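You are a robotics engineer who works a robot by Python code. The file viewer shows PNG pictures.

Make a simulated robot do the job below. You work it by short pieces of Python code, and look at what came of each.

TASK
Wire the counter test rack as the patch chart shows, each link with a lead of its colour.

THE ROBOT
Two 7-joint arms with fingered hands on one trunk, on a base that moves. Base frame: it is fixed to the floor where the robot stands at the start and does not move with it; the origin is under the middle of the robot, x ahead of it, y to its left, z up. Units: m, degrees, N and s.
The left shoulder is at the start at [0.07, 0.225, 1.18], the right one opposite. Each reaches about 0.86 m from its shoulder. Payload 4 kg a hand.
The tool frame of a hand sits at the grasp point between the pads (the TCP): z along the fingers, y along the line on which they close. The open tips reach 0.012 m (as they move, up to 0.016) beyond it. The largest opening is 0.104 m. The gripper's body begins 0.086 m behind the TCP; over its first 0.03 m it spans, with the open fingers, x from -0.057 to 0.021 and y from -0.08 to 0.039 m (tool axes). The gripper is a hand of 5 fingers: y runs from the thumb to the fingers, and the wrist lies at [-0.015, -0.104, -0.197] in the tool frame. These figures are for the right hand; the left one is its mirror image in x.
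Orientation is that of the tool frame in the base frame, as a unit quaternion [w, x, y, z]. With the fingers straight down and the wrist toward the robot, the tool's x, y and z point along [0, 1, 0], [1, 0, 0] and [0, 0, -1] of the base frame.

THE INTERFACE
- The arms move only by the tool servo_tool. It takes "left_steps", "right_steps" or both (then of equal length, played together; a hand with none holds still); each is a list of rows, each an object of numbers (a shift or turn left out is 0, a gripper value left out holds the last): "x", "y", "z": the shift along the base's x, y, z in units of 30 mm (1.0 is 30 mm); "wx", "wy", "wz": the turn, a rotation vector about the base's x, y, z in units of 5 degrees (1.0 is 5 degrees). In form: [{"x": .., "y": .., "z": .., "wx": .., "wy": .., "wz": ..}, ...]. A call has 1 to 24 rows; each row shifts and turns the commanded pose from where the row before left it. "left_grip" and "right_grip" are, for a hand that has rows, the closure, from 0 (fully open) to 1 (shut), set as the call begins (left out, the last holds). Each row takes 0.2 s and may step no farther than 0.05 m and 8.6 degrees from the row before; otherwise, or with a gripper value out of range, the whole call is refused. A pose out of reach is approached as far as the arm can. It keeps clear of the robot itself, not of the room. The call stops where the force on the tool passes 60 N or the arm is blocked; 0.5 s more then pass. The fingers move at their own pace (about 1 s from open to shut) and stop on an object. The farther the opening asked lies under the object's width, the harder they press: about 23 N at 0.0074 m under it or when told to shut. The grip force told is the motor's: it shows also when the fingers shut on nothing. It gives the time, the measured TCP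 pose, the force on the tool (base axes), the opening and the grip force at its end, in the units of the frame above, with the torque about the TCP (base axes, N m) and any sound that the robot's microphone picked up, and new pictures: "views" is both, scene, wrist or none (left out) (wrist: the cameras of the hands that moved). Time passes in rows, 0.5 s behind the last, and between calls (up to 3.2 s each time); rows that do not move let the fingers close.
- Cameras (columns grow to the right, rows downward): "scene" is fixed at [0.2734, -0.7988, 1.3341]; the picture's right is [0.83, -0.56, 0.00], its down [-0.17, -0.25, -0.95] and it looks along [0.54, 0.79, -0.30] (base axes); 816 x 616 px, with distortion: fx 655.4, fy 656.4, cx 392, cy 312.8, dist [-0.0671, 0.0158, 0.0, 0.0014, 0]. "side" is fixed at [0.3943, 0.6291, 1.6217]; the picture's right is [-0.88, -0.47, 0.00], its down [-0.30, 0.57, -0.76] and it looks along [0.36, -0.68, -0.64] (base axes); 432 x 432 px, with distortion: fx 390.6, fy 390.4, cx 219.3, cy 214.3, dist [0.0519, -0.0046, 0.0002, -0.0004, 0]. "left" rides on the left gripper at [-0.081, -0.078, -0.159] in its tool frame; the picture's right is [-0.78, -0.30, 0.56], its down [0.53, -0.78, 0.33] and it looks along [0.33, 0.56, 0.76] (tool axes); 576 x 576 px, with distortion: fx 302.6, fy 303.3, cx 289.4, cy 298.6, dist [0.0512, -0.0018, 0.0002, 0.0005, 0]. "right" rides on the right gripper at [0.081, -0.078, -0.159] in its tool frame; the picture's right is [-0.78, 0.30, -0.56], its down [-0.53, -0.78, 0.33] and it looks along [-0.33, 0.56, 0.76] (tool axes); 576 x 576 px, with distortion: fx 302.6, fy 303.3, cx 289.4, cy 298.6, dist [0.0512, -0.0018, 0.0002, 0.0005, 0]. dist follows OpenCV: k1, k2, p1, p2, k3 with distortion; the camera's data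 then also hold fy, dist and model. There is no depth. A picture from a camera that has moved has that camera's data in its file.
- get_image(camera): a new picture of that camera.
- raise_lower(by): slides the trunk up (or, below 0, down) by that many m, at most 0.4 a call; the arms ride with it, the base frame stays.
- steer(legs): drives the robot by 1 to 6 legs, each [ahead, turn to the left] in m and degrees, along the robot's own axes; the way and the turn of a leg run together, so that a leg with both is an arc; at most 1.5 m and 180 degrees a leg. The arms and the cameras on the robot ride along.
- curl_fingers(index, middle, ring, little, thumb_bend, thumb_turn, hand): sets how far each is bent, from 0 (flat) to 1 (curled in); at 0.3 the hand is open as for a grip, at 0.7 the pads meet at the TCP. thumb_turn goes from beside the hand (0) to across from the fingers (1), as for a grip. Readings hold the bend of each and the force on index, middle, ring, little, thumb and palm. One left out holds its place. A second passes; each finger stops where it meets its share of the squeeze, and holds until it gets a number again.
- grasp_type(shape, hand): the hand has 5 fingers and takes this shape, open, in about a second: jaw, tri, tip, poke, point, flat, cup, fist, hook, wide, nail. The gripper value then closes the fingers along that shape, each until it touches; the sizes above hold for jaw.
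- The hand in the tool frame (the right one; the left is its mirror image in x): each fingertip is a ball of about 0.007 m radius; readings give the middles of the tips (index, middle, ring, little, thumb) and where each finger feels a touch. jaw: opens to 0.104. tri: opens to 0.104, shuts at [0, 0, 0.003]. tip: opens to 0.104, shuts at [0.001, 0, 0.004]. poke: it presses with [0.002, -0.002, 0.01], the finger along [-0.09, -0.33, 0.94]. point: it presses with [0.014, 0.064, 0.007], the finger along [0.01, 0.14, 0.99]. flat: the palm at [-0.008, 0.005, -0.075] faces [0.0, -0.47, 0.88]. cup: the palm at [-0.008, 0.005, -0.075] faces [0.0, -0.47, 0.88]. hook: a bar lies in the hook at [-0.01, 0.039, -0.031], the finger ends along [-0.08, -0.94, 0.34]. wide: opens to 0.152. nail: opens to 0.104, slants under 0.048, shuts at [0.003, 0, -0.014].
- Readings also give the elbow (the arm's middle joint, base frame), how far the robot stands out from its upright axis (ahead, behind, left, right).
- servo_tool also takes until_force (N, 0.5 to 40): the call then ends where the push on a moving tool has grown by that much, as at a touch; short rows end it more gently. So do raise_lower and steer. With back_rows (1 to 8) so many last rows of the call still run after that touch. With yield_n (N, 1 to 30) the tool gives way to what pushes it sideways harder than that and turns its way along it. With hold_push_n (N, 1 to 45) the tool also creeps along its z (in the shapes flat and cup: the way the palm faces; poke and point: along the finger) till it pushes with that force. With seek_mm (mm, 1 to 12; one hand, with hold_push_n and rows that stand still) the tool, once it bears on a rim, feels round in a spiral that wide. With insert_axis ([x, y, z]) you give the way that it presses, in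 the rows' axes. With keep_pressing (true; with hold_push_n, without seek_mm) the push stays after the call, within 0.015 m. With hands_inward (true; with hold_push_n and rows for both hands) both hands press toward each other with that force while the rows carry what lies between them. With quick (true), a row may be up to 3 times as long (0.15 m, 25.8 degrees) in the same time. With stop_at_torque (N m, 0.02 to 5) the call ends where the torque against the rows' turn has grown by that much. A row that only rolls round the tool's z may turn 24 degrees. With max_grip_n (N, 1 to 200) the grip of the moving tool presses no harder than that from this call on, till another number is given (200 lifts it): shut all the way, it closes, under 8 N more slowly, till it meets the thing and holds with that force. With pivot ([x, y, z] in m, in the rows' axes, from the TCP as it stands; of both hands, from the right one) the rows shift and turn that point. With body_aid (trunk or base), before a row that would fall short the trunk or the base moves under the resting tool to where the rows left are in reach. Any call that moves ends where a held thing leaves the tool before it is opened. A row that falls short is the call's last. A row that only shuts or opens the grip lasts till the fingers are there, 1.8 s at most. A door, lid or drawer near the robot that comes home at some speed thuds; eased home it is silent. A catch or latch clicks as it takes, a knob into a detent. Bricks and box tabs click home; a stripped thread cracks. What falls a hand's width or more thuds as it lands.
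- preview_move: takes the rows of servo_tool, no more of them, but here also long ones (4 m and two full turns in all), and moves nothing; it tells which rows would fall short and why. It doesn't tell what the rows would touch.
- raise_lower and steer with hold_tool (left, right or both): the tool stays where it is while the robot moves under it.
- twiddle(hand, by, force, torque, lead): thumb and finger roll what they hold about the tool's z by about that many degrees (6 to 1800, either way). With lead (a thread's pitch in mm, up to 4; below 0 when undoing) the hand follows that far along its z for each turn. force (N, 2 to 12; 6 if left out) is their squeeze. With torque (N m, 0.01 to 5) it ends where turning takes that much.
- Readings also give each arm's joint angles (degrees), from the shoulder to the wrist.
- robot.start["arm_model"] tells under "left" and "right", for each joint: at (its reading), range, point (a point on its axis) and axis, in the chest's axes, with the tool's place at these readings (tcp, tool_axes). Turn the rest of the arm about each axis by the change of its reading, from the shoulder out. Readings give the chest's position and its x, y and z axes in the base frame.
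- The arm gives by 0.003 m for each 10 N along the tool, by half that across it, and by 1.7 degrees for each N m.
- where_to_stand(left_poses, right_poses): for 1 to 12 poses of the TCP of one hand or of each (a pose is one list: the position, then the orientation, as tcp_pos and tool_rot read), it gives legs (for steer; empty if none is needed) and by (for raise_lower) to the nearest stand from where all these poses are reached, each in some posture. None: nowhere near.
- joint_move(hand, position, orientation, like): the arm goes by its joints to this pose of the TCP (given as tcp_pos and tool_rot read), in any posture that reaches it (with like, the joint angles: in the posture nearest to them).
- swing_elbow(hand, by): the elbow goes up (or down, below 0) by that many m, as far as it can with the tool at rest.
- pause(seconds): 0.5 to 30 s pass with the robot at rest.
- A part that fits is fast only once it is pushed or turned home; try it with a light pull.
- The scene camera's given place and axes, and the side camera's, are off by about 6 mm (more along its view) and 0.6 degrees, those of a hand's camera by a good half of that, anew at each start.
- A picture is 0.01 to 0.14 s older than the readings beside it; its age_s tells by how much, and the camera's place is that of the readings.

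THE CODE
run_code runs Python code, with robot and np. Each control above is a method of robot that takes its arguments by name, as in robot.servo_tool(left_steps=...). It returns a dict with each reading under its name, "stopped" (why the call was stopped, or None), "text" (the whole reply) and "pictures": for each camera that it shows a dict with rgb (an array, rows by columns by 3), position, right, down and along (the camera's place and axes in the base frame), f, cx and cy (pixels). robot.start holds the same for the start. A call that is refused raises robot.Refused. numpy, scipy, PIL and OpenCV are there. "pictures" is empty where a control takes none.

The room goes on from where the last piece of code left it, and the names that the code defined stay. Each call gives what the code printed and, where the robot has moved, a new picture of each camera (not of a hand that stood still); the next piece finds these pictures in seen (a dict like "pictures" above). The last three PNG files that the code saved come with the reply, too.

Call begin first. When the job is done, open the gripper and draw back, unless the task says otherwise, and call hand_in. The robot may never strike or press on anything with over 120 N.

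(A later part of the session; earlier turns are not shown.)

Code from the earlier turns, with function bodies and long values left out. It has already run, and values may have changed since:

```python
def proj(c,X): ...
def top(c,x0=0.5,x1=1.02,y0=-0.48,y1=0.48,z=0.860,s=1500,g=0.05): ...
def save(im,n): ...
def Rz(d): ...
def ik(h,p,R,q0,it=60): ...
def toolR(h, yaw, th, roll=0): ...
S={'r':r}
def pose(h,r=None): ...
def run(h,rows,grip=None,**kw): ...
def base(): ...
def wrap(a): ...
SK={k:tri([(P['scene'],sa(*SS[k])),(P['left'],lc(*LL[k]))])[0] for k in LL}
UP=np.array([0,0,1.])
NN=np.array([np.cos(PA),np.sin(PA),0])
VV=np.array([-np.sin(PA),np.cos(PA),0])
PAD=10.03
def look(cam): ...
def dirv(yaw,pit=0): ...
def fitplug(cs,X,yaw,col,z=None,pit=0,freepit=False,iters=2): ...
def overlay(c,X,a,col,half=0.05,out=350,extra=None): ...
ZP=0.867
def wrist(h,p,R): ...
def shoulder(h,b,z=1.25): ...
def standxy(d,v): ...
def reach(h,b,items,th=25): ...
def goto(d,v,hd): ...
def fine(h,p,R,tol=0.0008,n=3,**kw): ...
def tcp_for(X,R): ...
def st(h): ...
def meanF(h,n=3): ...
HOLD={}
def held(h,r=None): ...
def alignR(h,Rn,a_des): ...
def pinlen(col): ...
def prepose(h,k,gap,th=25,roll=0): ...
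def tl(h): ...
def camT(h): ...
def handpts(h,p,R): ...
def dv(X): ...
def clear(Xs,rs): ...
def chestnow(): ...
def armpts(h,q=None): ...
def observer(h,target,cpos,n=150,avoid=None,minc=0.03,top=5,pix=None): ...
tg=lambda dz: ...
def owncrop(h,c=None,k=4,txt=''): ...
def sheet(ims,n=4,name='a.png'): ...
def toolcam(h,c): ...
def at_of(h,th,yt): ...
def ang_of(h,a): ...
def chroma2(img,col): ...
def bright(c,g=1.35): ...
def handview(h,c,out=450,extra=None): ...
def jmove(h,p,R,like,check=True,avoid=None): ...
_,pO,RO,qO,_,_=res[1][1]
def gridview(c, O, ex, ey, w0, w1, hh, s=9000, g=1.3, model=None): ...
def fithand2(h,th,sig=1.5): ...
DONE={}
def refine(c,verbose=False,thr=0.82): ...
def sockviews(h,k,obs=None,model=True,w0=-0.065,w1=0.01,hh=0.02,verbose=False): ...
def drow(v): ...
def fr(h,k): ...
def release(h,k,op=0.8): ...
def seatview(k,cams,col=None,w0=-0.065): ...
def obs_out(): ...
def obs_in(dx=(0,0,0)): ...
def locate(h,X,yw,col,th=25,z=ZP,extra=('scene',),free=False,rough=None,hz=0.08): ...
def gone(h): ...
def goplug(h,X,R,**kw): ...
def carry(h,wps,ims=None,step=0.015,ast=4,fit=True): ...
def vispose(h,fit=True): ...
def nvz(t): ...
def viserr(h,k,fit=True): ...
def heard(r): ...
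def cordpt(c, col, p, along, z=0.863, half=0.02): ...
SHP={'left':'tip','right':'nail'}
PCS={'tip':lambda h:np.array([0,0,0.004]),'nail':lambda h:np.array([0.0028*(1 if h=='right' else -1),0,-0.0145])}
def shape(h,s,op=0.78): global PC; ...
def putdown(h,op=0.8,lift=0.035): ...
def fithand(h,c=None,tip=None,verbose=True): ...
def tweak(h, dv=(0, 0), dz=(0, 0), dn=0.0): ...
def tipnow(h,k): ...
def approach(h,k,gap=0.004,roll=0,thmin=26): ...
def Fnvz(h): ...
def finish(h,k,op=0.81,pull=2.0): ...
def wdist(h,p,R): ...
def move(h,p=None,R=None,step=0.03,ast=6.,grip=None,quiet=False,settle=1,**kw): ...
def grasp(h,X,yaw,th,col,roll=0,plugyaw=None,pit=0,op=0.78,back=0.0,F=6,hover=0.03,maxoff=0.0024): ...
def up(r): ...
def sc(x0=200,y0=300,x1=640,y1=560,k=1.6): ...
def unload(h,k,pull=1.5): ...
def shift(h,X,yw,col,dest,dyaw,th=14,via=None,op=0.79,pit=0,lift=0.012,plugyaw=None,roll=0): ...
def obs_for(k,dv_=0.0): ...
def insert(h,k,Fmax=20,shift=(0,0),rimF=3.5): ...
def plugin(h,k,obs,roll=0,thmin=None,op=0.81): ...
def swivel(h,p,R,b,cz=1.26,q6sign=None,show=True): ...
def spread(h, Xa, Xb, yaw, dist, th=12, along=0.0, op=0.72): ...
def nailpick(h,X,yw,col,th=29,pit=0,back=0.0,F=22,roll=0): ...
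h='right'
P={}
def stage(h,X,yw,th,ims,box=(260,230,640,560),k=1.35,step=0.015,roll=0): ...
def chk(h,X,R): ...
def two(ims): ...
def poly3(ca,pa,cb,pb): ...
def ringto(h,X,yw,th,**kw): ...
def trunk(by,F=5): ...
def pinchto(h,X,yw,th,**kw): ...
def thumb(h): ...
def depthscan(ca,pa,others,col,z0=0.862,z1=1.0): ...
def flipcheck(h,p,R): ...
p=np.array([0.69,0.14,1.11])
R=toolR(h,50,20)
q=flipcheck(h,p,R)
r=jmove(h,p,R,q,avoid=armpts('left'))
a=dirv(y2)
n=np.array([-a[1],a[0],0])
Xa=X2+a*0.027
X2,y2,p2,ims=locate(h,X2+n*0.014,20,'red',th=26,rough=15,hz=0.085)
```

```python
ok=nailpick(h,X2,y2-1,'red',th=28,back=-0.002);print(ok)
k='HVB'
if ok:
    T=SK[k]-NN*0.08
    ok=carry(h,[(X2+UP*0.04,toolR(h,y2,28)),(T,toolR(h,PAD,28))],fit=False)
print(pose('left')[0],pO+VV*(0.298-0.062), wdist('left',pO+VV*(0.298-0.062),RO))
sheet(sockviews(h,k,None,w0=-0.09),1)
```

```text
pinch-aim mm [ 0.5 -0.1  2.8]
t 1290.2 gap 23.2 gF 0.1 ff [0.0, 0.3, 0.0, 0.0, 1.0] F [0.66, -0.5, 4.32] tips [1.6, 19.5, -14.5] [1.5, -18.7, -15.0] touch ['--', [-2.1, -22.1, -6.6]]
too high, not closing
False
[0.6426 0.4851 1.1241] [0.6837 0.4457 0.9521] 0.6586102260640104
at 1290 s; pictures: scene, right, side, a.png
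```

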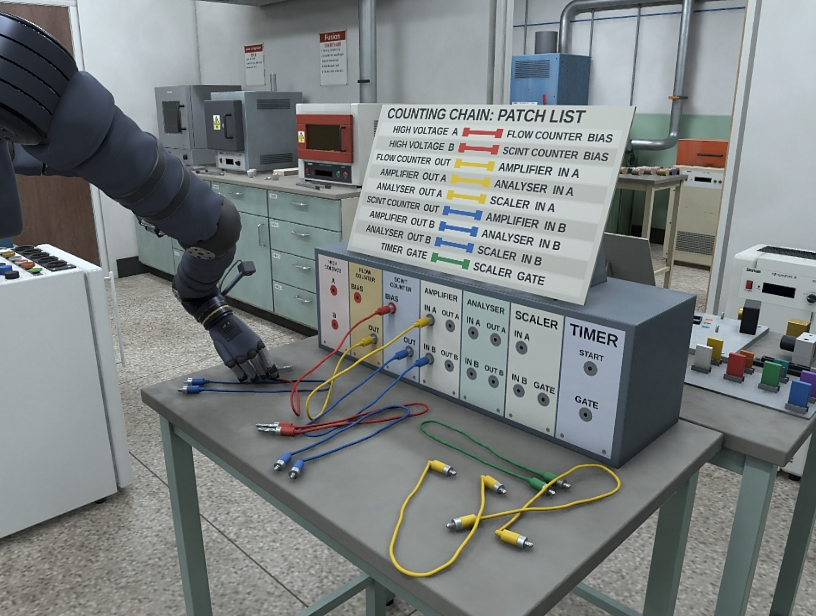

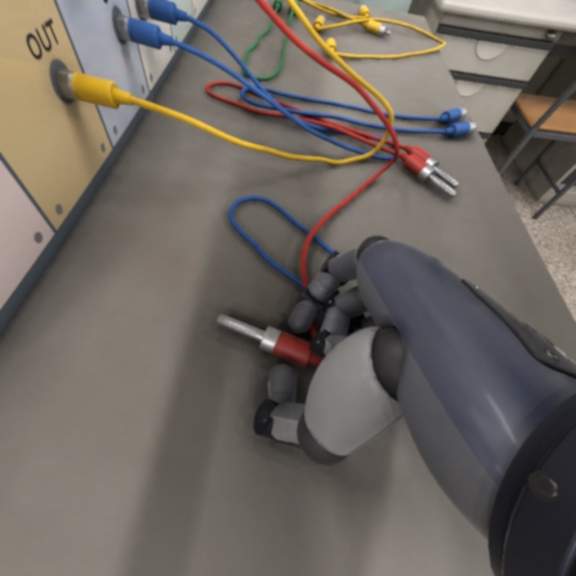

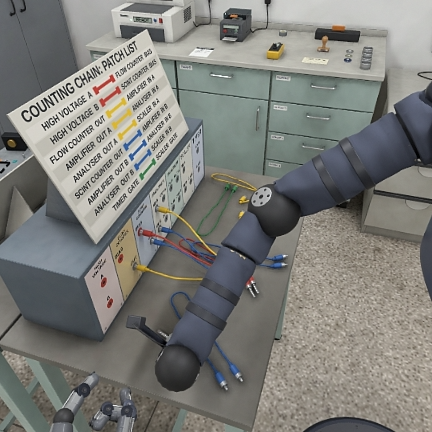

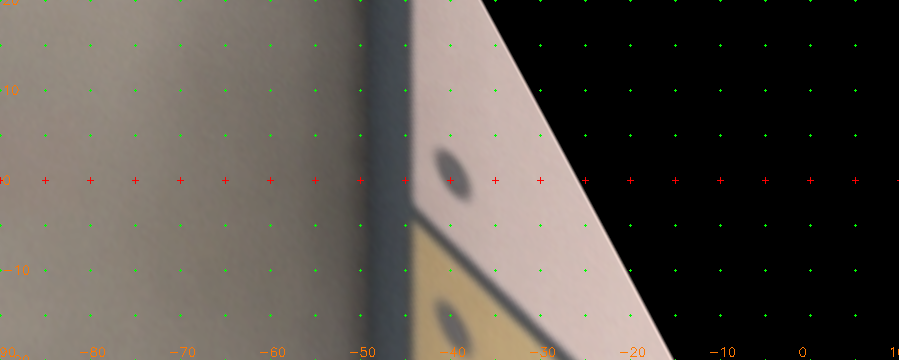

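```python
run(h,[drow(UP*0.004),{}])
ok=grasp(h,X2,y2-1,25,'red',op=0.79,hover=0.014,back=-0.002);print(ok)
if ok:
    ok=carry(h,[(X2+UP*0.015,toolR(h,y2-1,25))],step=0.006,fit=False)
    if ok: run(h,[{}]*3,grip=1.0,max_grip_n=22 if HOLD[h]['off']>0 else 13);tl(h)
if ok:
    T=SK[k]-NN*0.08
    ok=carry(h,[(X2+UP*0.04,toolR(h,y2,26)),(T,toolR(h,PAD,26))],fit=False)
    r=trunk(0) if False else None
    sheet(sockviews(h,k,None,w0=-0.09),1)
```

```text
pinch-aim mm [-0.1  0.4  2.2]
t 1298.0 gap 21.7 gF 0.1 ff [0.0, 0.0, 0.0, 0.1, 0.5] F [-0.32, -0.41, 4.12] tips [2.8, 17.9, -13.1] [1.5, -18.7, -15.0] touch ['--', [-1.8, -20.8, -6.8]]
t 1299.7 gap 10.8 gF 5.9 ff [4.0, 0.0, 0.0, 0.0, 5.2] F [-0.13, -1.32, 4.1] tips [4.2, 11.4, -14.7] [2.7, -13.9, -15.4] touch [[4.9, 7.2, -11.5], [1.5, -8.6, -15.2]]
th 25.1 off 1.5
True
   at [0.71  0.264 0.88 ] F [ 0.1 -0.4 -0.7] gF 2.7 gap 0.0092 q [57, 0, -101, 54, -135, 101, 9]
t 1301.5 gap 7.4 gF 10.2 ff [8.4, 0.0, 0.1, 0.0, 8.5] F [-0.06, -0.09, -0.29] tips [4.8, 10.3, -12.9] [1.7, -14.0, -14.6] touch [[3.7, 6.8, -11.7], [1.3, -8.5, -13.9]]
   at [0.711 0.263 0.908] F [0.1 0.5 0.5] gF 10.1 gap 0.0072 q [59, 3, -100, 61, -134, 105, 11]
   at [0.786 0.265 0.924] F [-1.  -0.2 -1.2] gF 9.9 gap 0.0072 q [64, 6, -104, 58, -137, 95, -4]
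model tip n,v,z mm [-31.9   0.1  -1.1] yaw 0.4 pitch 1.1
at 1304 s; pictures: scene, right, side, a.png
```

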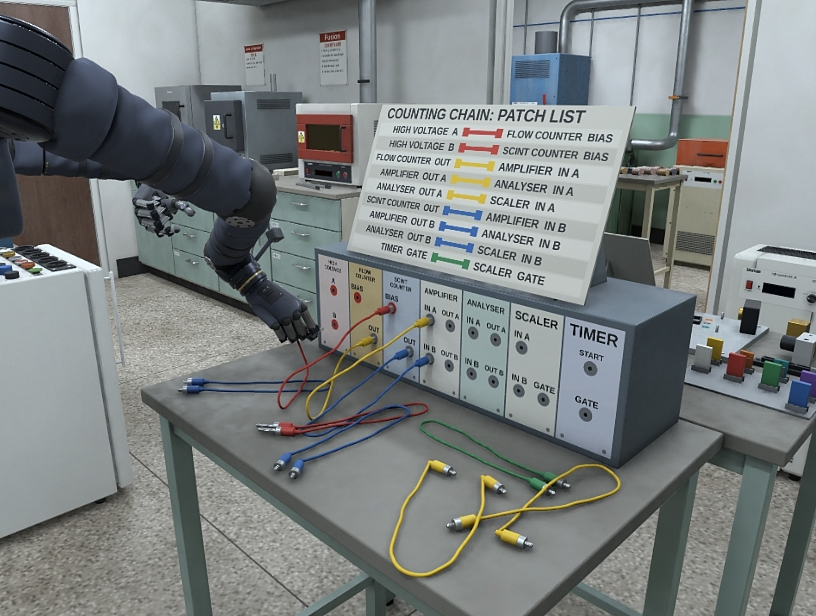

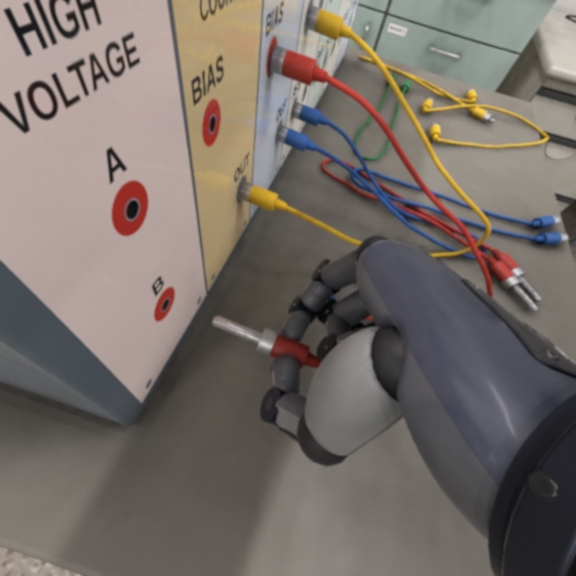

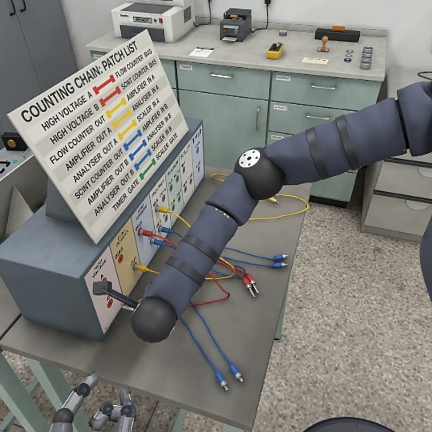

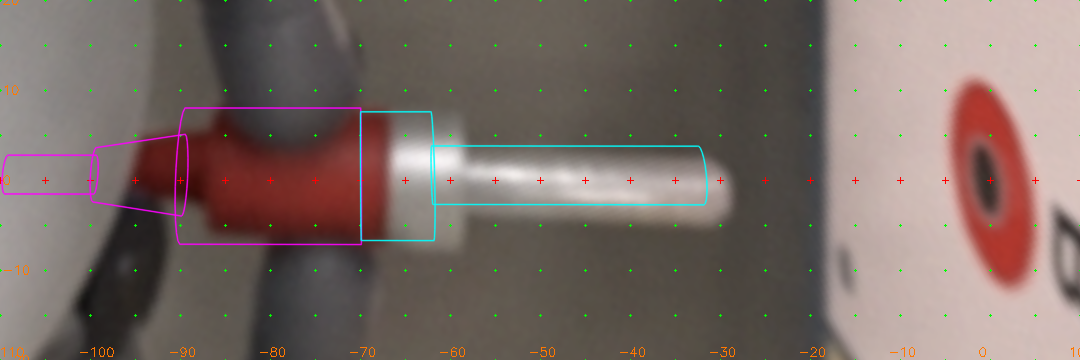

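```python
r=up(robot.raise_lower(by=-0.08,hold_tool='right'));print(r['chest position'],held(h)[0],r['right_joint angles'],gone(h))
pt=pO+VV*(0.298-0.062)-NN*0.025;print(wdist('left',pt,RO))
move('left',pt+VV*0.03+UP*0.03-NN*0.02,RO,until_force=8);move('left',pt,RO,step=0.02,until_force=8)
A,ra=armpts('left');Bq,rb=armpts('right');print('arm gap',(np.linalg.norm(A[:,None]-Bq[None],axis=2)-ra[:,None]-rb[None]).min())
sheet(sockviews(h,k,'left',w0=-0.09),1)
```

```text
[0.1847, 0.1613, 1.2931] [0.7848 0.2648 0.9244] [71.2, 10.9, -99.6, 71.2, -134.1, 104.6, -4.1] None
0.601230218562466
left at [0.6346 0.4683 0.9795] err 2.8mm 0.2deg F [-1.1, -1.3, -0.7] q [61, 34, -75, 57, 134, -92, 136] elb z 1.16
left at [0.6584 0.4396 0.9536] err 2.4mm 0.2deg F [0.5, 0.6, 0.2] q [60, 27, -76, 49, 133, -91, 134] elb z 1.15
arm gap 0.08870018976260245
model tip n,v,z mm [-32.2   0.2  -1. ] yaw 0.3 pitch 1.1
at 1312 s; pictures: scene, left, side, a.png
```

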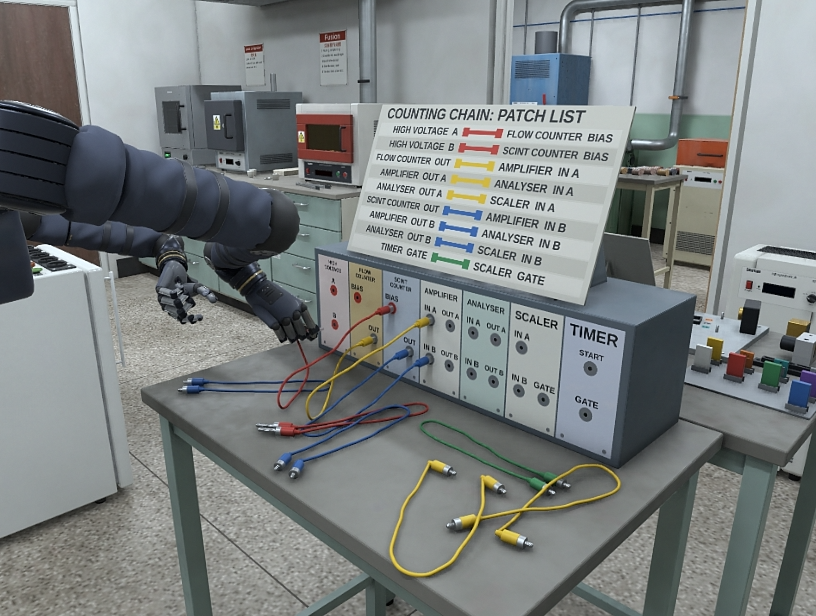

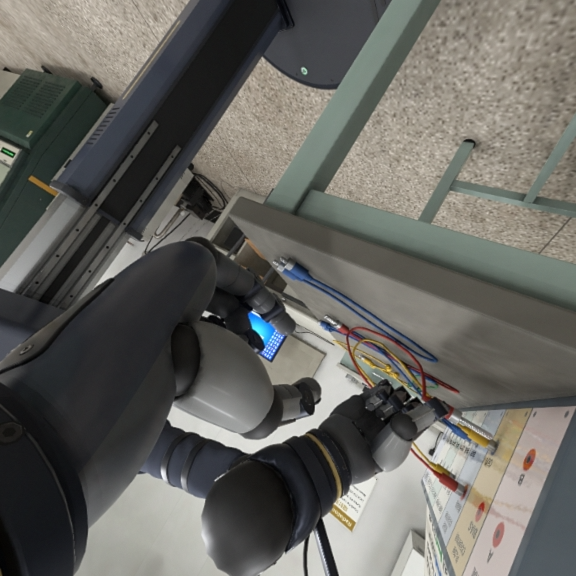

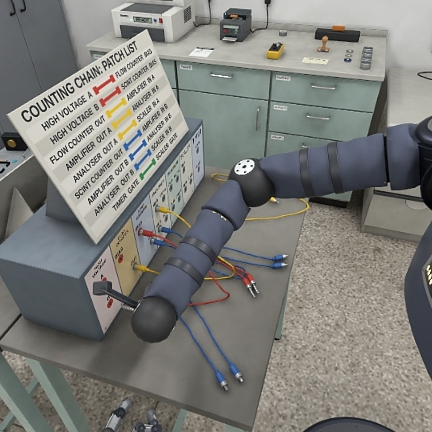

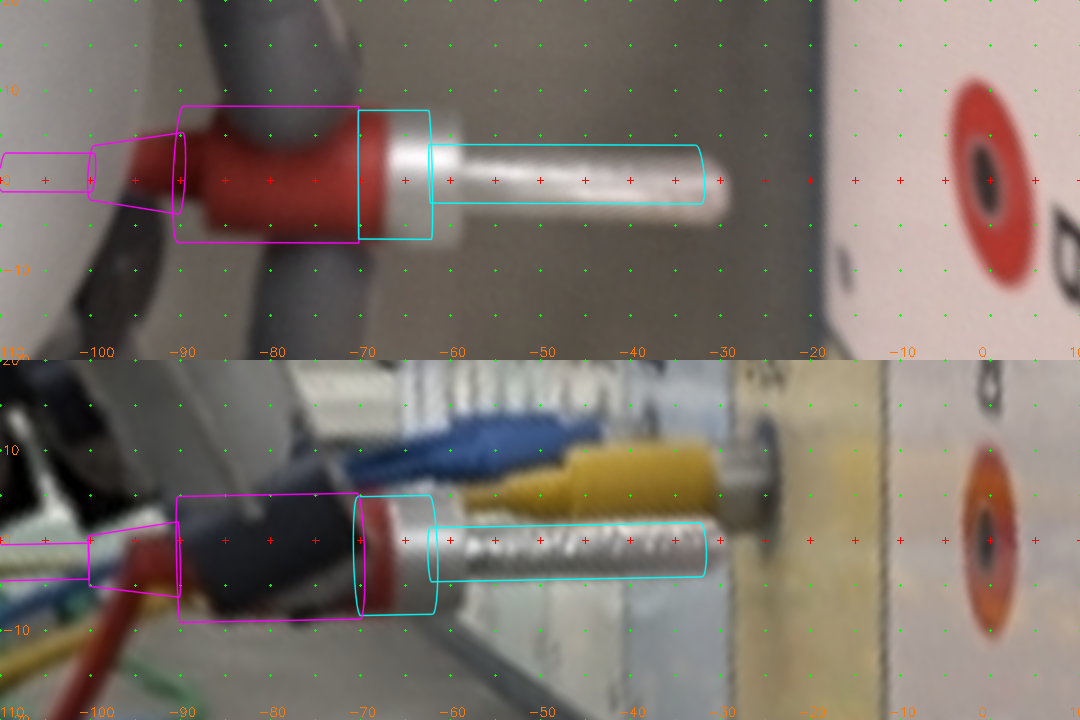

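```python
tweak(h,dv=(-1.8,0.4),dz=(0.5,0.4),dn=3.2)
ok=plugin(h,k,'left',roll=0,thmin=25);print(ok,DONE)
```

```text
now th 25.0 yt 2.0 off 1.2 y -1.1
model tip n,v,z mm [-3.6  0.5  0.1] yaw -0.2 pitch 0.3
   >> heard: snap
-3.8(-0.1,-0.2)/-0.3 -1.6(-0.7,0.7)/0.1 -1.0(0.4,-0.4)/-0.0 -0.4(-0.5,0.6)/-0.2 1.2(0.4,0.7)/-0.0 2.6(-1.2,0.9)/0.0 3.1(-1.0,0.4)/0.1 8.2(1.1,0.3)/-0.0 10.2(-0.4,-0.1)/0.4 11.9(-0.3,0.8)/2.7 15.4(-2.3,1.3)/4.4 16.5(-0.6,-0.1)/5.7 18.0(-0.8,0.7)/7.4 20.4(-0.5,-0.4)/8.5 20.1(-0.8,0.2)/10.3 20.6(-0.6,0.2)/11.1 23.6(-0.5,0.5)/9.0 26.2(-0.1,0.6)/8.5 27.8(1.0,0.7)/9.3 [29.0/9.1] [31.6/10.5]
snap True F [-10.5  -3.6  -0.5]
tip n,v,z [29.7 -0.1  0.3] F n,v,z [ 2.5 -1.1  1. ] gF 23.3 gap 0.0069
t 1339.4 gap 20.8 gF 0.2 ff [0.0, 0.0, 0.0, 0.1, 0.0] F [-0.22, -0.12, 0.33] tips [3.0, 18.6, -14.7] [3.2, -17.5, -15.2] touch ['--', '--']
Traceback (most recent call last):
  File "code134", line 2, in <module>
    ok=plugin(h,k,'left',roll=0,thmin=25);print(ok,DONE)
  File "code68", line 10, in plugin
    sheet(ims,2);return ok
    ~~~~~^^^^^^^
  File "code25", line 12, in sheet
    save(np.vstack([np.hstack(ims[i:i+n]) for i in range(0,len(ims),n)]),name)
         ~~~~~~~~~^^^^^^^^^^^^^^^^^^^^^^^^^^^^^^^^^^^^^^^^^^^^^^^^^^^^^^
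ValueError: all the input array dimensions except for the concatenation axis must match exactly, but along dimension 1, the array at index 0 has size 1710 and the array at index 1 has size 1350
at 1342 s; pictures: scene, right, side
```

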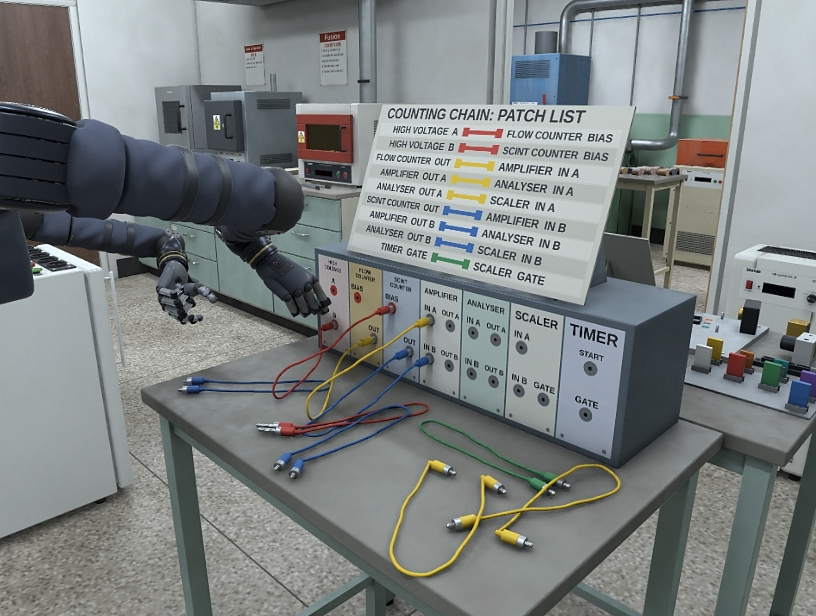

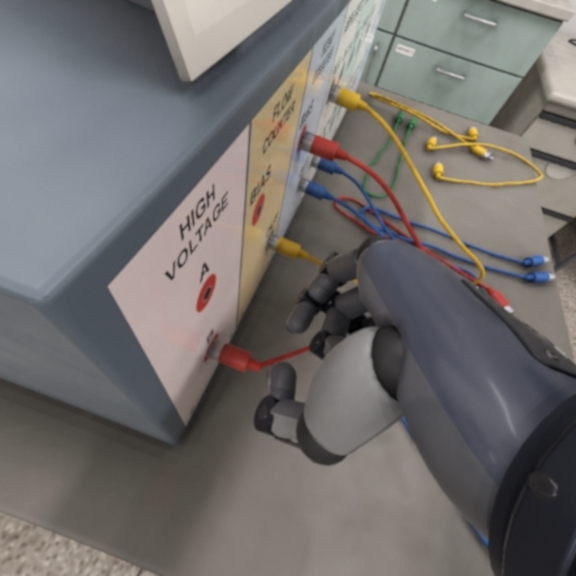

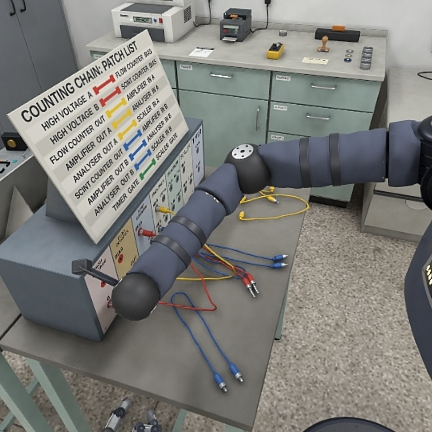

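```python
def sheet(ims,n=4,name='a.png'):
    ims=list(ims);H=max(i.shape[0] for i in ims);W=max(i.shape[1] for i in ims)
    ims=[np.pad(i,((0,H-i.shape[0]),(0,W-i.shape[1]),(0,0))) for i in ims]
    while len(ims)%n and len(ims)>n: ims.append(ims[0]*0)
    save(np.vstack([np.hstack(ims[i:i+n]) for i in range(0,len(ims),n)]),name)
sheet(seatview('HVB',['right','left']),1,'b.png');print(DONE)
move('left',pO+[-0.12,0.30,0.08],RO,until_force=8)
move(h,[0.72,0.22,1.06],toolR(h,20,22),until_force=4)
move(h,[0.70,0.03,1.03],toolR(h,50,14),until_force=4)
move(h,[0.66,-0.09,0.99],toolR(h,60,10),until_force=4)
c=refine(look(h));s=look('scene')
save(top(c,0.53,0.9,-0.15,0.2,z=0.865,s=2400),'a.png')
```

```text
{'AIB': 'blue', 'SO': 'blue', 'AIA': 'yellow', 'FO': 'yellow', 'SB': 'red', 'HVB': 'red'}
left at [0.6043 0.5137 1.0304] err 1.9mm 0.1deg F [0.5, 0.0, -0.2] q [64, 44, -74, 64, 137, -96, 139] elb z 1.18
right at [0.7206 0.2152 1.0565] err 6.0mm 0.2deg F [0.1, 0.4, -0.5] q [104, 21, -116, 108, -104, 103, 4] elb z 1.36
right at [0.7013 0.0325 1.032 ] err 3.5mm 0.3deg F [0.8, 0.2, 0.4] q [107, 67, -127, 138, -137, 91, -36] elb z 1.32
right at [ 0.659  -0.0888  0.9916] err 2.2mm 0.3deg F [-0.6, 0.4, -0.4] q [101, 103, -129, 142, -154, 74, -70] elb z 1.27
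at 1368 s; pictures: scene, right, left, side, b.png, a.png
```

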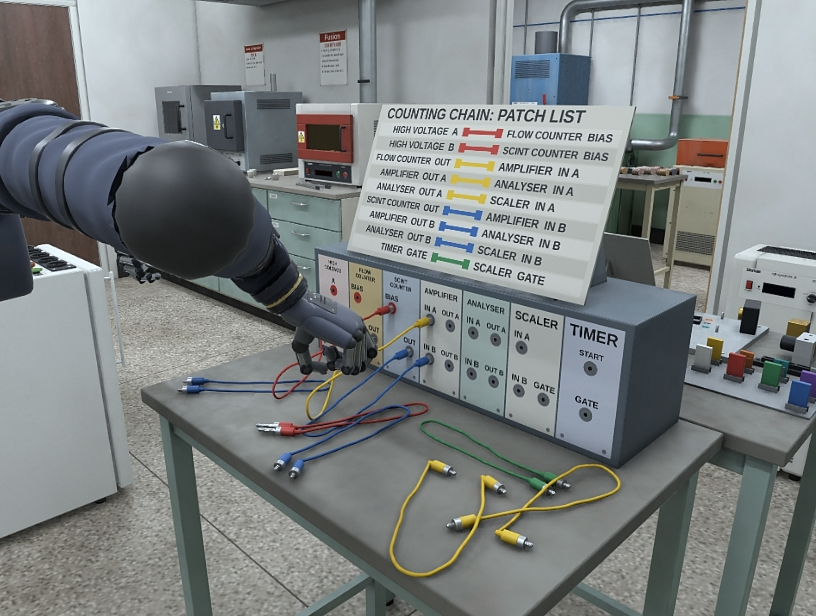

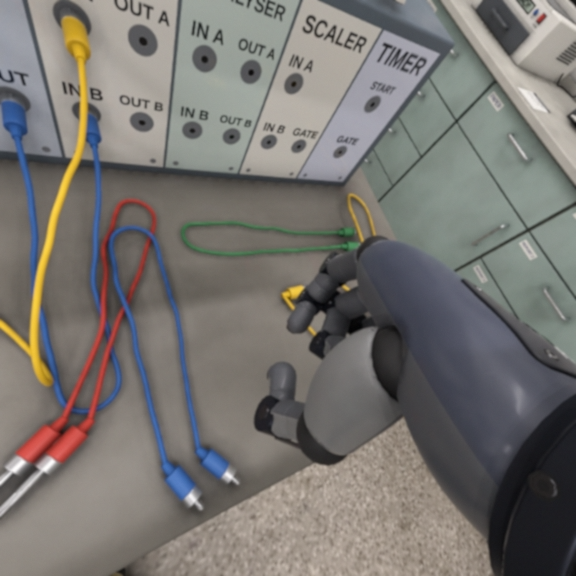

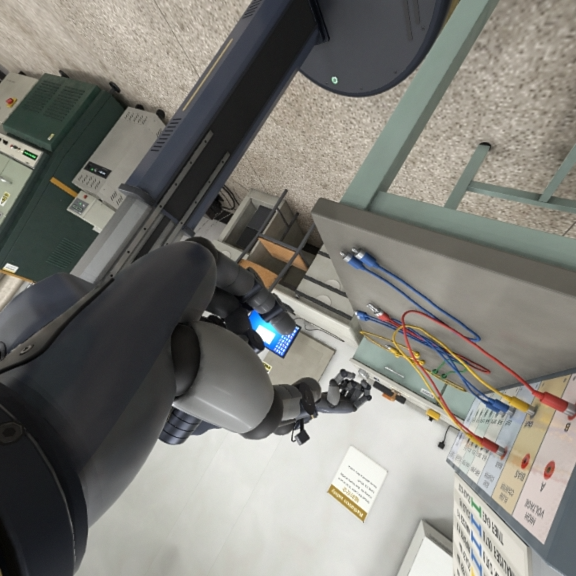

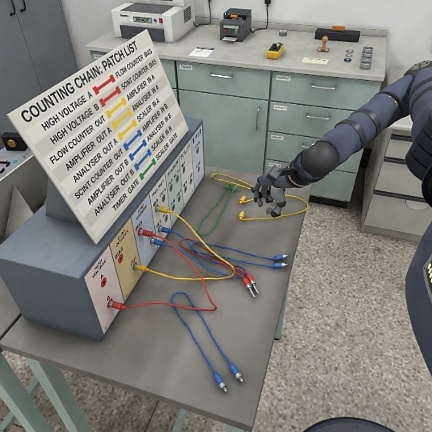

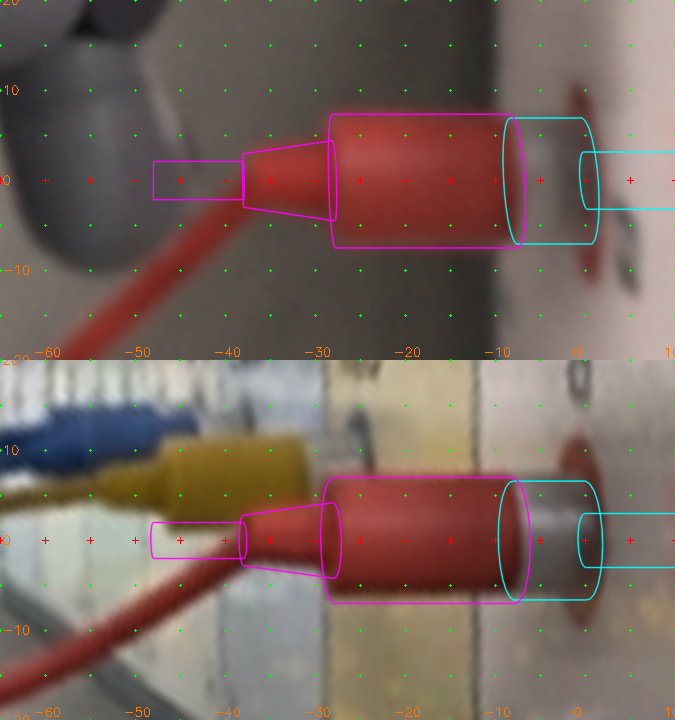

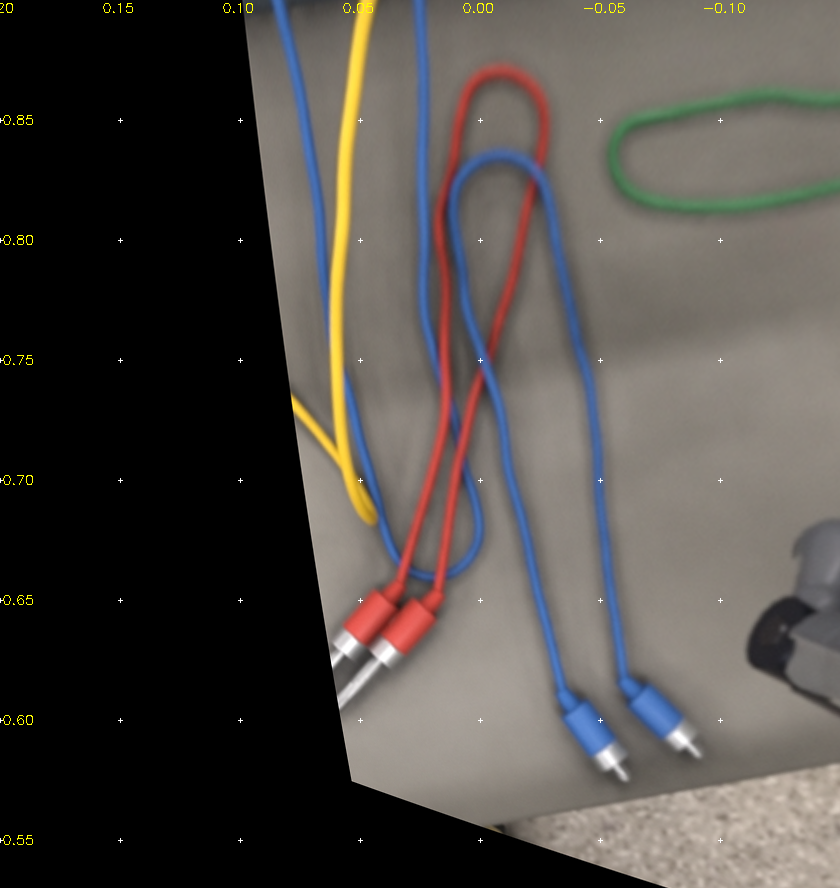

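```python
B1r=np.array([0.603,-0.072,ZP]);B1l=np.array([0.597,-0.045,ZP])
for n,X,yw in (('B1r',B1r,-132),('B1l',B1l,-142)):
    X2,y2,p2,e=fitplug([c,s],X,yw,'blue',z=ZP);P[n]=(X2,y2);print(n,X2,round(y2,1),round(e,2),np.round(dv(X2),3).ravel())
MV=np.eye(3)-2*np.outer(VV,VV);ROr=MV@RO@np.diag([-1,1,1])
def pOr(k):
    v=(SK[k]-SK['AOB'])@VV;pl=pO+VV*(v-0.062)+UP*(SK[k][2]-0.925)*0.7-NN*0.015
    return SK[k]+MV@(pl-SK[k])
bb=np.r_[standxy(0.69,-0.26),-2.6];print(bb)
for nm,X,yw,th in (('B1r',P['B1r'][0],-132,14),('B1r2',[0.66,-0.12,ZP],-110,28),('Y2',[0.78,-0.17,ZP],-100,28),('Y1',[0.71,-0.29,ZP],-165,28),('G',[0.85,-0.285,ZP],-90,28),('hi',[0.72,-0.1,1.36],-20,55))+tuple((k,SK[k]-NN*0.03,PAD,28) for k in ('AOB','CIB','TG','AOA','CIA')):
    R=toolR('left',yw,th);p=np.array(X)-R@PCS['nail']('left');o=swivel('left',p,R,bb,cz=1.29,q6sign=1,show=False)
    print(nm,'wd %.2f'%np.linalg.norm(wrist('left',p,R)-shoulder('left',bb,1.29)),[('%.2f'%e,np.round(q).astype(int).tolist()) for e,q in o if q[0]>45][::2])
for k in ('AOB','CIB','TG','AOA','CIA'):
    p=pOr(k);o=swivel('right',p,ROr,bb,cz=1.29,q6sign=-1,show=False)
    print(k,np.round(p,3),'wd %.2f clr %.3f'%(np.linalg.norm(wrist('right',p,ROr)-shoulder('right',bb,1.29)),clear(*handpts('right',p,ROr)).min()),[('%.2f'%e,np.round(q).astype(int).tolist()) for e,q in o if q[0]>45][::2])
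print(S['r']['left_joint angles'],S['r']['right_joint angles'])
```

```text
B1r [ 0.6045 -0.0718  0.8668] -137.0 0.21 [ 0.317 -0.002]
B1l [ 0.5975 -0.0446  0.8666] -145.7 0.15 [0.319 0.026]
[ 0.2819 -0.3904 -2.6   ]
B1r wd 0.39 [('1.27', [64, 89, -117, 113, -52, 14, 122]), ('1.27', [92, 88, -145, 113, -49, 14, 119])]
B1r2 wd 0.40 [('1.24', [50, 81, -102, 110, -44, 5, 141]), ('1.25', [69, 80, -122, 110, -3, 4, 102]), ('1.25', [71, 79, -125, 110, 4, 4, 95])]
Y2 wd 0.44 [('1.23', [71, 63, -117, 99, -158, 7, -86]), ('1.23', [73, 62, -119, 99, -166, 6, -77]), ('1.25', [82, 59, -133, 99, 148, 7, -26])]
Y1 wd 0.50 [('1.12', [46, 43, -72, 85, -74, 59, 139]), ('1.22', [77, 40, -121, 85, -35, 39, 120]), ('1.27', [90, 30, -145, 85, 1, 34, 96])]
G wd 0.47 [('1.17', [60, 45, -98, 93, -157, 28, -81]), ('1.18', [64, 44, -103, 93, -159, 27, -76]), ('1.22', [76, 41, -121, 93, -171, 24, -52])]
hi wd 0.24 []
AOB wd 0.49 [('1.12', [46, 44, -62, 87, -163, 97, -32]), ('1.23', [77, 46, -110, 87, -138, 86, -11]), ('1.29', [93, 39, -136, 87, -125, 75, -1])]
CIB wd 0.52 [('1.09', [49, 24, -62, 77, -170, 107, -30]), ('1.15', [62, 28, -84, 77, -151, 102, -17]), ('1.23', [80, 25, -113, 77, -129, 91, -4])]
TG wd 0.58 [('1.08', [49, 3, -54, 60, 176, 107, -33]), ('1.13', [60, 8, -76, 60, -160, 106, -21]), ('1.22', [79, 6, -114, 60, -122, 93, -5])]
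AOA wd 0.47 [('1.14', [49, 47, -57, 94, -161, 106, -37]), ('1.20', [67, 51, -82, 94, -147, 100, -25]), ('1.32', [99, 44, -130, 94, -124, 83, -7])]
CIA wd 0.50 [('1.15', [61, 29, -72, 85, -156, 113, -25]), ('1.22', [76, 31, -94, 85, -138, 105, -13]), ('1.30', [93, 26, -120, 85, -119, 92, -3])]
AOB [ 0.789 -0.235  0.952] wd 0.60 clr 0.062 [('1.14', [64, 3, -89, 50, 139, -67, 145]), ('1.24', [85, -7, -144, 50, -155, -63, 117]), ('1.24', [85, -8, -145, 50, -154, -63, 117])]
CIB [ 0.813 -0.373  0.952] wd 0.59 clr 0.062 [('1.14', [62, 18, -83, 53, 136, -78, 140]), ('1.25', [86, 8, -143, 53, -163, -72, 113]), ('1.25', [86, 8, -144, 53, -162, -72, 113])]
TG [ 0.833 -0.485  0.952] wd 0.61 clr 0.066 [('1.15', [63, 24, -81, 43, 137, -91, 131]), ('1.23', [83, 16, -143, 43, -168, -86, 110]), ('1.24', [83, 16, -144, 43, -167, -86, 110])]
AOA [ 0.789 -0.235  1.001] wd 0.58 clr 0.089 [('1.15', [64, 6, -82, 58, 132, -68, 154]), ('1.29', [93, -6, -144, 58, -151, -62, 118]), ('1.29', [93, -6, -145, 58, -150, -62, 118])]
CIA [ 0.813 -0.373  1.001] wd 0.57 clr 0.111 [('1.16', [64, 21, -79, 61, 135, -78, 147]), ('1.29', [93, 11, -143, 61, -163, -71, 116]), ('1.29', [93, 10, -144, 61, -161, -71, 115])]
[63.9, 43.4, -75.1, 63.4, 137.3, -95.6, 138.0] [100.8, 103.2, -128.8, 142.2, -153.9, 73.8, -70.4]
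at 1368 s; pictures: none, as the robot has not moved
```

```python
move(h,[0.62,-0.2,1.03],toolR(h,35,12))
move('left',[0.54,0.50,1.08],RO)
trunk(0.12,8)
print(np.round(pose('left')[0],2),np.round(pose('right')[0],2),S['r']['stands out'])
goto(0.69,-0.28,-2.6);print(base(),pose('left')[0],pose('right')[0],S['r']['left_joint angles'],S['r']['right_joint angles'])
```

```text
Traceback (most recent call last):
  File "code137", line 1, in <module>
    move(h,[0.62,-0.2,1.03],toolR(h,35,12))
    ~~~~^^^^^^^^^^^^^^^^^^^^^^^^^^^^^^^^^^^
  File "code50", line 7, in move
    if not 0.235<w<0.63: raise RuntimeError('wrist distance %.3f'%w)
                         ^^^^^^^^^^^^^^^^^^^^^^^^^^^^^^^^^^^^^^^^^^^
RuntimeError: wrist distance 0.233
at 1368 s; pictures: none, as the robot has not moved
```

```python
for cam in ('side','left','right'):
    cc=look(cam);Xc=np.array([[0.2734,-0.7988,z] for z in (1.334,1.0,0.5,0.0)]);print(cam,np.round(proj(cc,Xc)).tolist(),np.round((Xc-cc['position'])@cc['along'],2))
b=base();pl,Rl=pose('left');Hd=Rz(b[2]);My=Hd@np.diag([1,-1,1])@Hd.T;o=np.r_[b[:2],0]
pr=o+My@(pl-o);Rr=My@Rl@np.diag([-1,1,1]);print(pr,S['r']['left_elbow'])
save(bright(look('left'),1.1)['rgb'],'a.png')
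```

```text
side [[502.0, 11.0], [453.0, 124.0], [405.0, 234.0], [375.0, 307.0]] [1.11 1.32 1.64 1.97]
left [[248.0, 398.0], [283.0, 338.0], [332.0, 256.0], [377.0, 179.0]] [1.49 1.53 1.6  1.67]
right [[-34633.0, -10502.0], [1008.0, 709.0], [493.0, 552.0], [363.0, 516.0]] [0.09 0.36 0.76 1.16]
[0.7291 0.2131 1.0306] [0.2952, 0.6775, 1.1889]
at 1368 s; pictures: a.png
```

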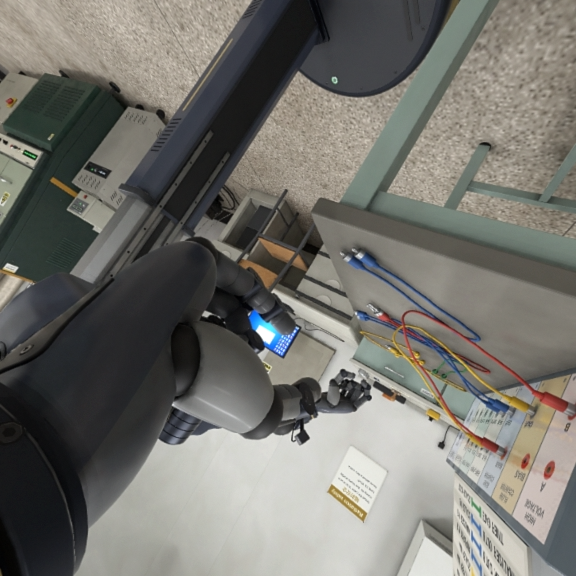

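```python
move('left',[0.54,0.50,1.08],RO)
trunk(0.12,8)
print(np.round(pose('left')[0],2),np.round(pose('right')[0],2),S['r']['stands out'])
goto(0.69,-0.28,-2.6);print(base(),pose('left')[0],pose('right')[0],S['r']['left_joint angles'],S['r']['right_joint angles'],S['r']['chest position'],S['r']['right_elbow'])
```

```text
left at [0.5402 0.5018 1.0835] err 3.9mm 0.4deg F [0.0, 0.4, 0.0] q [63, 57, -72, 86, 140, -91, 146] elb z 1.21
[0.54 0.5  1.2 ] [ 0.66 -0.09  1.11] [0.583, 0.27, 0.564, 0.623]
stand d 0.689 v -0.262 hd -0.7
[ 0.2836 -0.3924 -0.7   ] [ 0.7492 -0.2244  1.203 ] [ 0.6261 -0.8128  1.1119] [64.1, 57.5, -73.4, 86.1, 141.0, -90.5, 146.1] [99.6, 103.2, -127.5, 142.3, -153.6, 73.7, -70.4] [0.2871, -0.3956, 1.4143] [0.2936, -0.9479, 1.3929]
at 1388 s; pictures: scene, right, left, side
```

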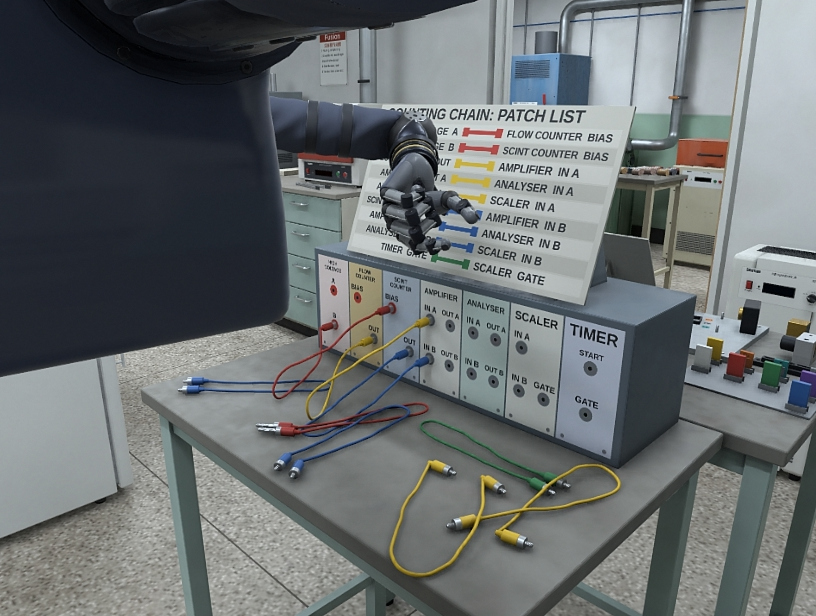

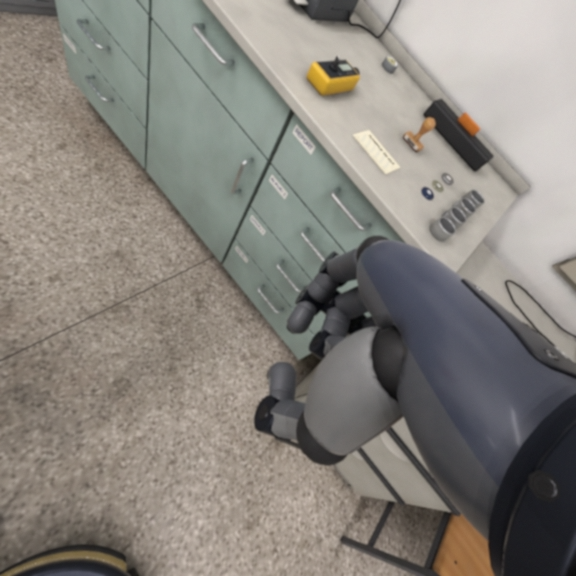

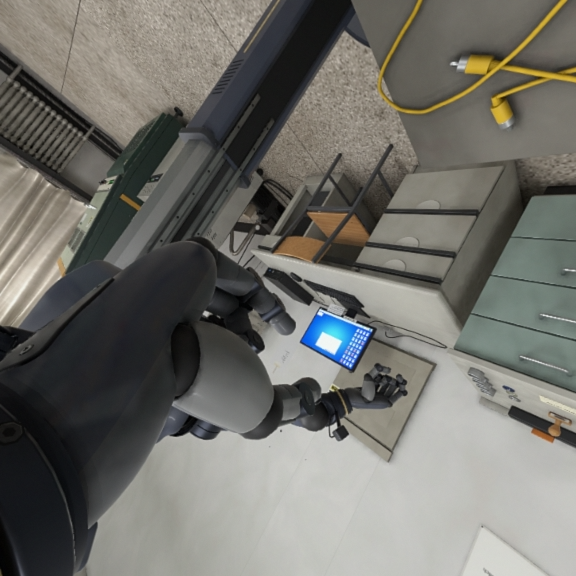

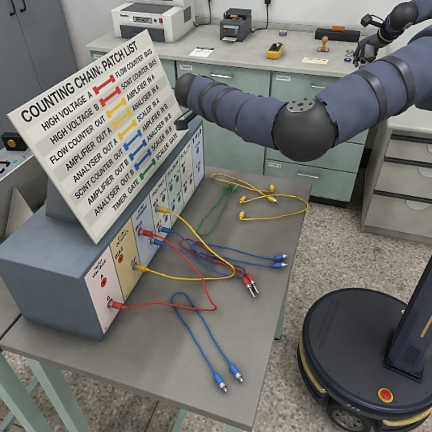

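```python
PARK_R=np.array([0.74,-0.66,1.06])
r=jmove('right',PARK_R+UP*0.12,ROr,[64,44,-74,64,137,-96,139],avoid=armpts('left'))
h='left';b=base();cz=S['r']['chest position'][2]
for X,yw,th in (([0.68,-0.1,1.12],-60,15),([0.66,-0.05,1.12],-90,12)):
    R=toolR(h,yw,th);print('wd',wdist(h,np.array(X),R));swivel(h,np.array(X),R,b,cz=cz,q6sign=-1)
for czz in (1.15,1.28):
  for X,yw,th in ((P['B1r'][0],-137,14),([0.66,-0.12,ZP],-90,14),([0.66,-0.12,ZP],-60,28)):
    R=toolR(h,yw,th);o=swivel(h,np.array(X),R,b,cz=czz,q6sign=-1,show=False);print(czz,yw,[('%.2f'%e,np.round(q).astype(int).tolist()) for e,q in o if q[0]>45][::2])
```

```text
jmove ik True [ 61.  62. -72.  77. 140. -99. 137.] clear 0.288 other 0.408
right [0.7399, -0.6599, 1.1798] [59.0, 61.8, -69.4, 77.6, 139.6, -99.4, 137.7]
wd 0.23634060736483672
wd 0.2834811231924125
      elb 1.36 [118, 109, -136, 135, 56, -46, 42]
      elb 1.36 [115, 108, -134, 135, 56, -45, 43]
      elb 1.40 [93, 104, -117, 135, 53, -39, 50]
      elb 1.43 [65, 102, -93, 135, 50, -33, 57]
      elb 1.47 [34, 103, -65, 135, 44, -28, 67]
      elb 1.51 [5, 109, -42, 135, 29, -21, 87]
1.15 -137 [('1.10', [118, 108, -132, 127, 105, -56, -30]), ('1.12', [104, 105, -121, 127, 108, -51, -32])]
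1.15 -90 [('1.12', [122, 97, -145, 142, 42, -47, 67]), ('1.14', [97, 94, -121, 142, 41, -45, 71])]
1.15 -60 []
1.28 -137 [('1.26', [72, 89, -118, 114, 121, -23, -54]), ('1.27', [98, 88, -145, 114, 123, -22, -55])]
1.28 -90 [('1.23', [51, 81, -101, 127, 4, -35, 98]), ('1.26', [90, 76, -144, 127, -5, -36, 115])]
1.28 -60 [('1.23', [63, 77, -123, 130, -18, -54, 149]), ('1.25', [80, 72, -143, 130, -20, -56, 156])]
at 1395 s; pictures: scene, right, side
```

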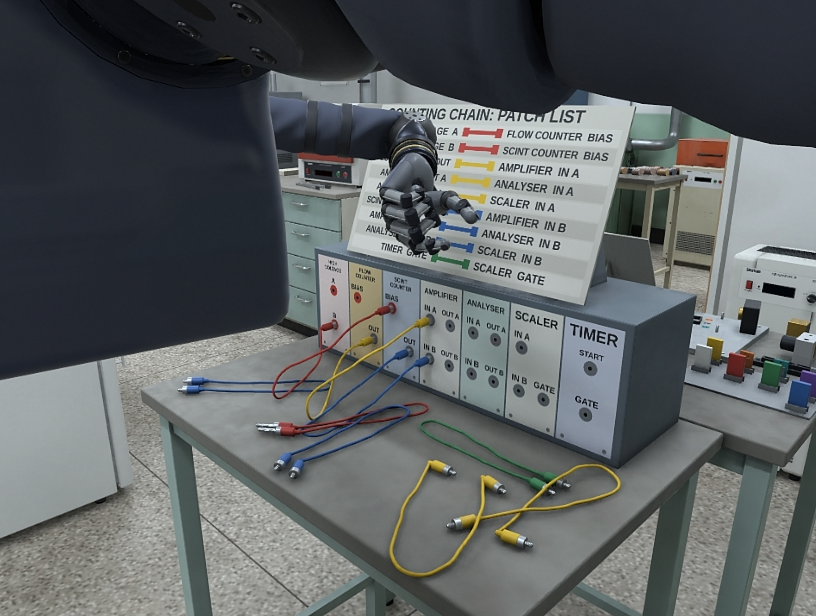

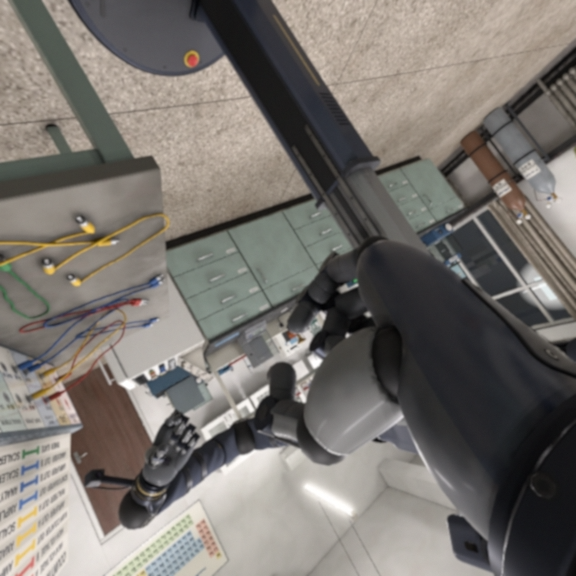

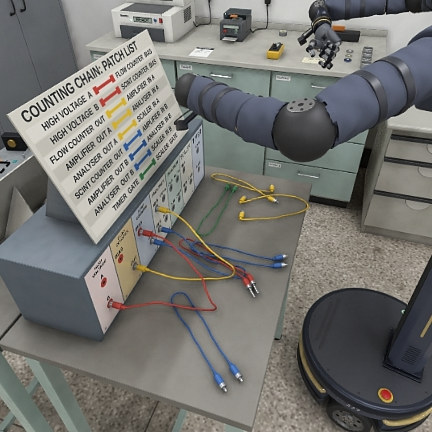

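```python
h='left';R=toolR(h,-125,14)
r=jmove(h,np.array([0.64,-0.04,1.13]),R,[85,100,-110,120,105,-45,-20],avoid=armpts('right'))
if r:
    trunk(-0.13,8);print(S['r']['chest position'],pose(h)[0])
    SHP['left']='tip';shape(h,'tip');run(h,[{}]*2,grip=0.78)
    X2,y2,p2,ims=locate(h,P['B1r'][0],-137,'blue',th=14,extra=('side',),rough=-130);sheet(ims,2);print(S['r']['left_joint angles'])
```

```text
jmove ik True [  88.  104. -108.  122.  110.  -43.  -27.] clear 0.101 other 0.408
left [0.6402, -0.04, 1.1297] [78.5, 103.5, -98.3, 121.9, 112.8, -41.9, -27.8]
[0.2891, -0.3952, 1.2762] [ 0.6401 -0.04    1.0006]
plug [ 0.6041 -0.0723  0.867 ] yaw -137.0 pit 0.0 rms 0.23 d 0.317 v -0.003
[75.4, 98.6, -103.7, 114.9, 119.0, -38.0, -42.2]
at 1410 s; pictures: scene, right, left, side, a.png
```

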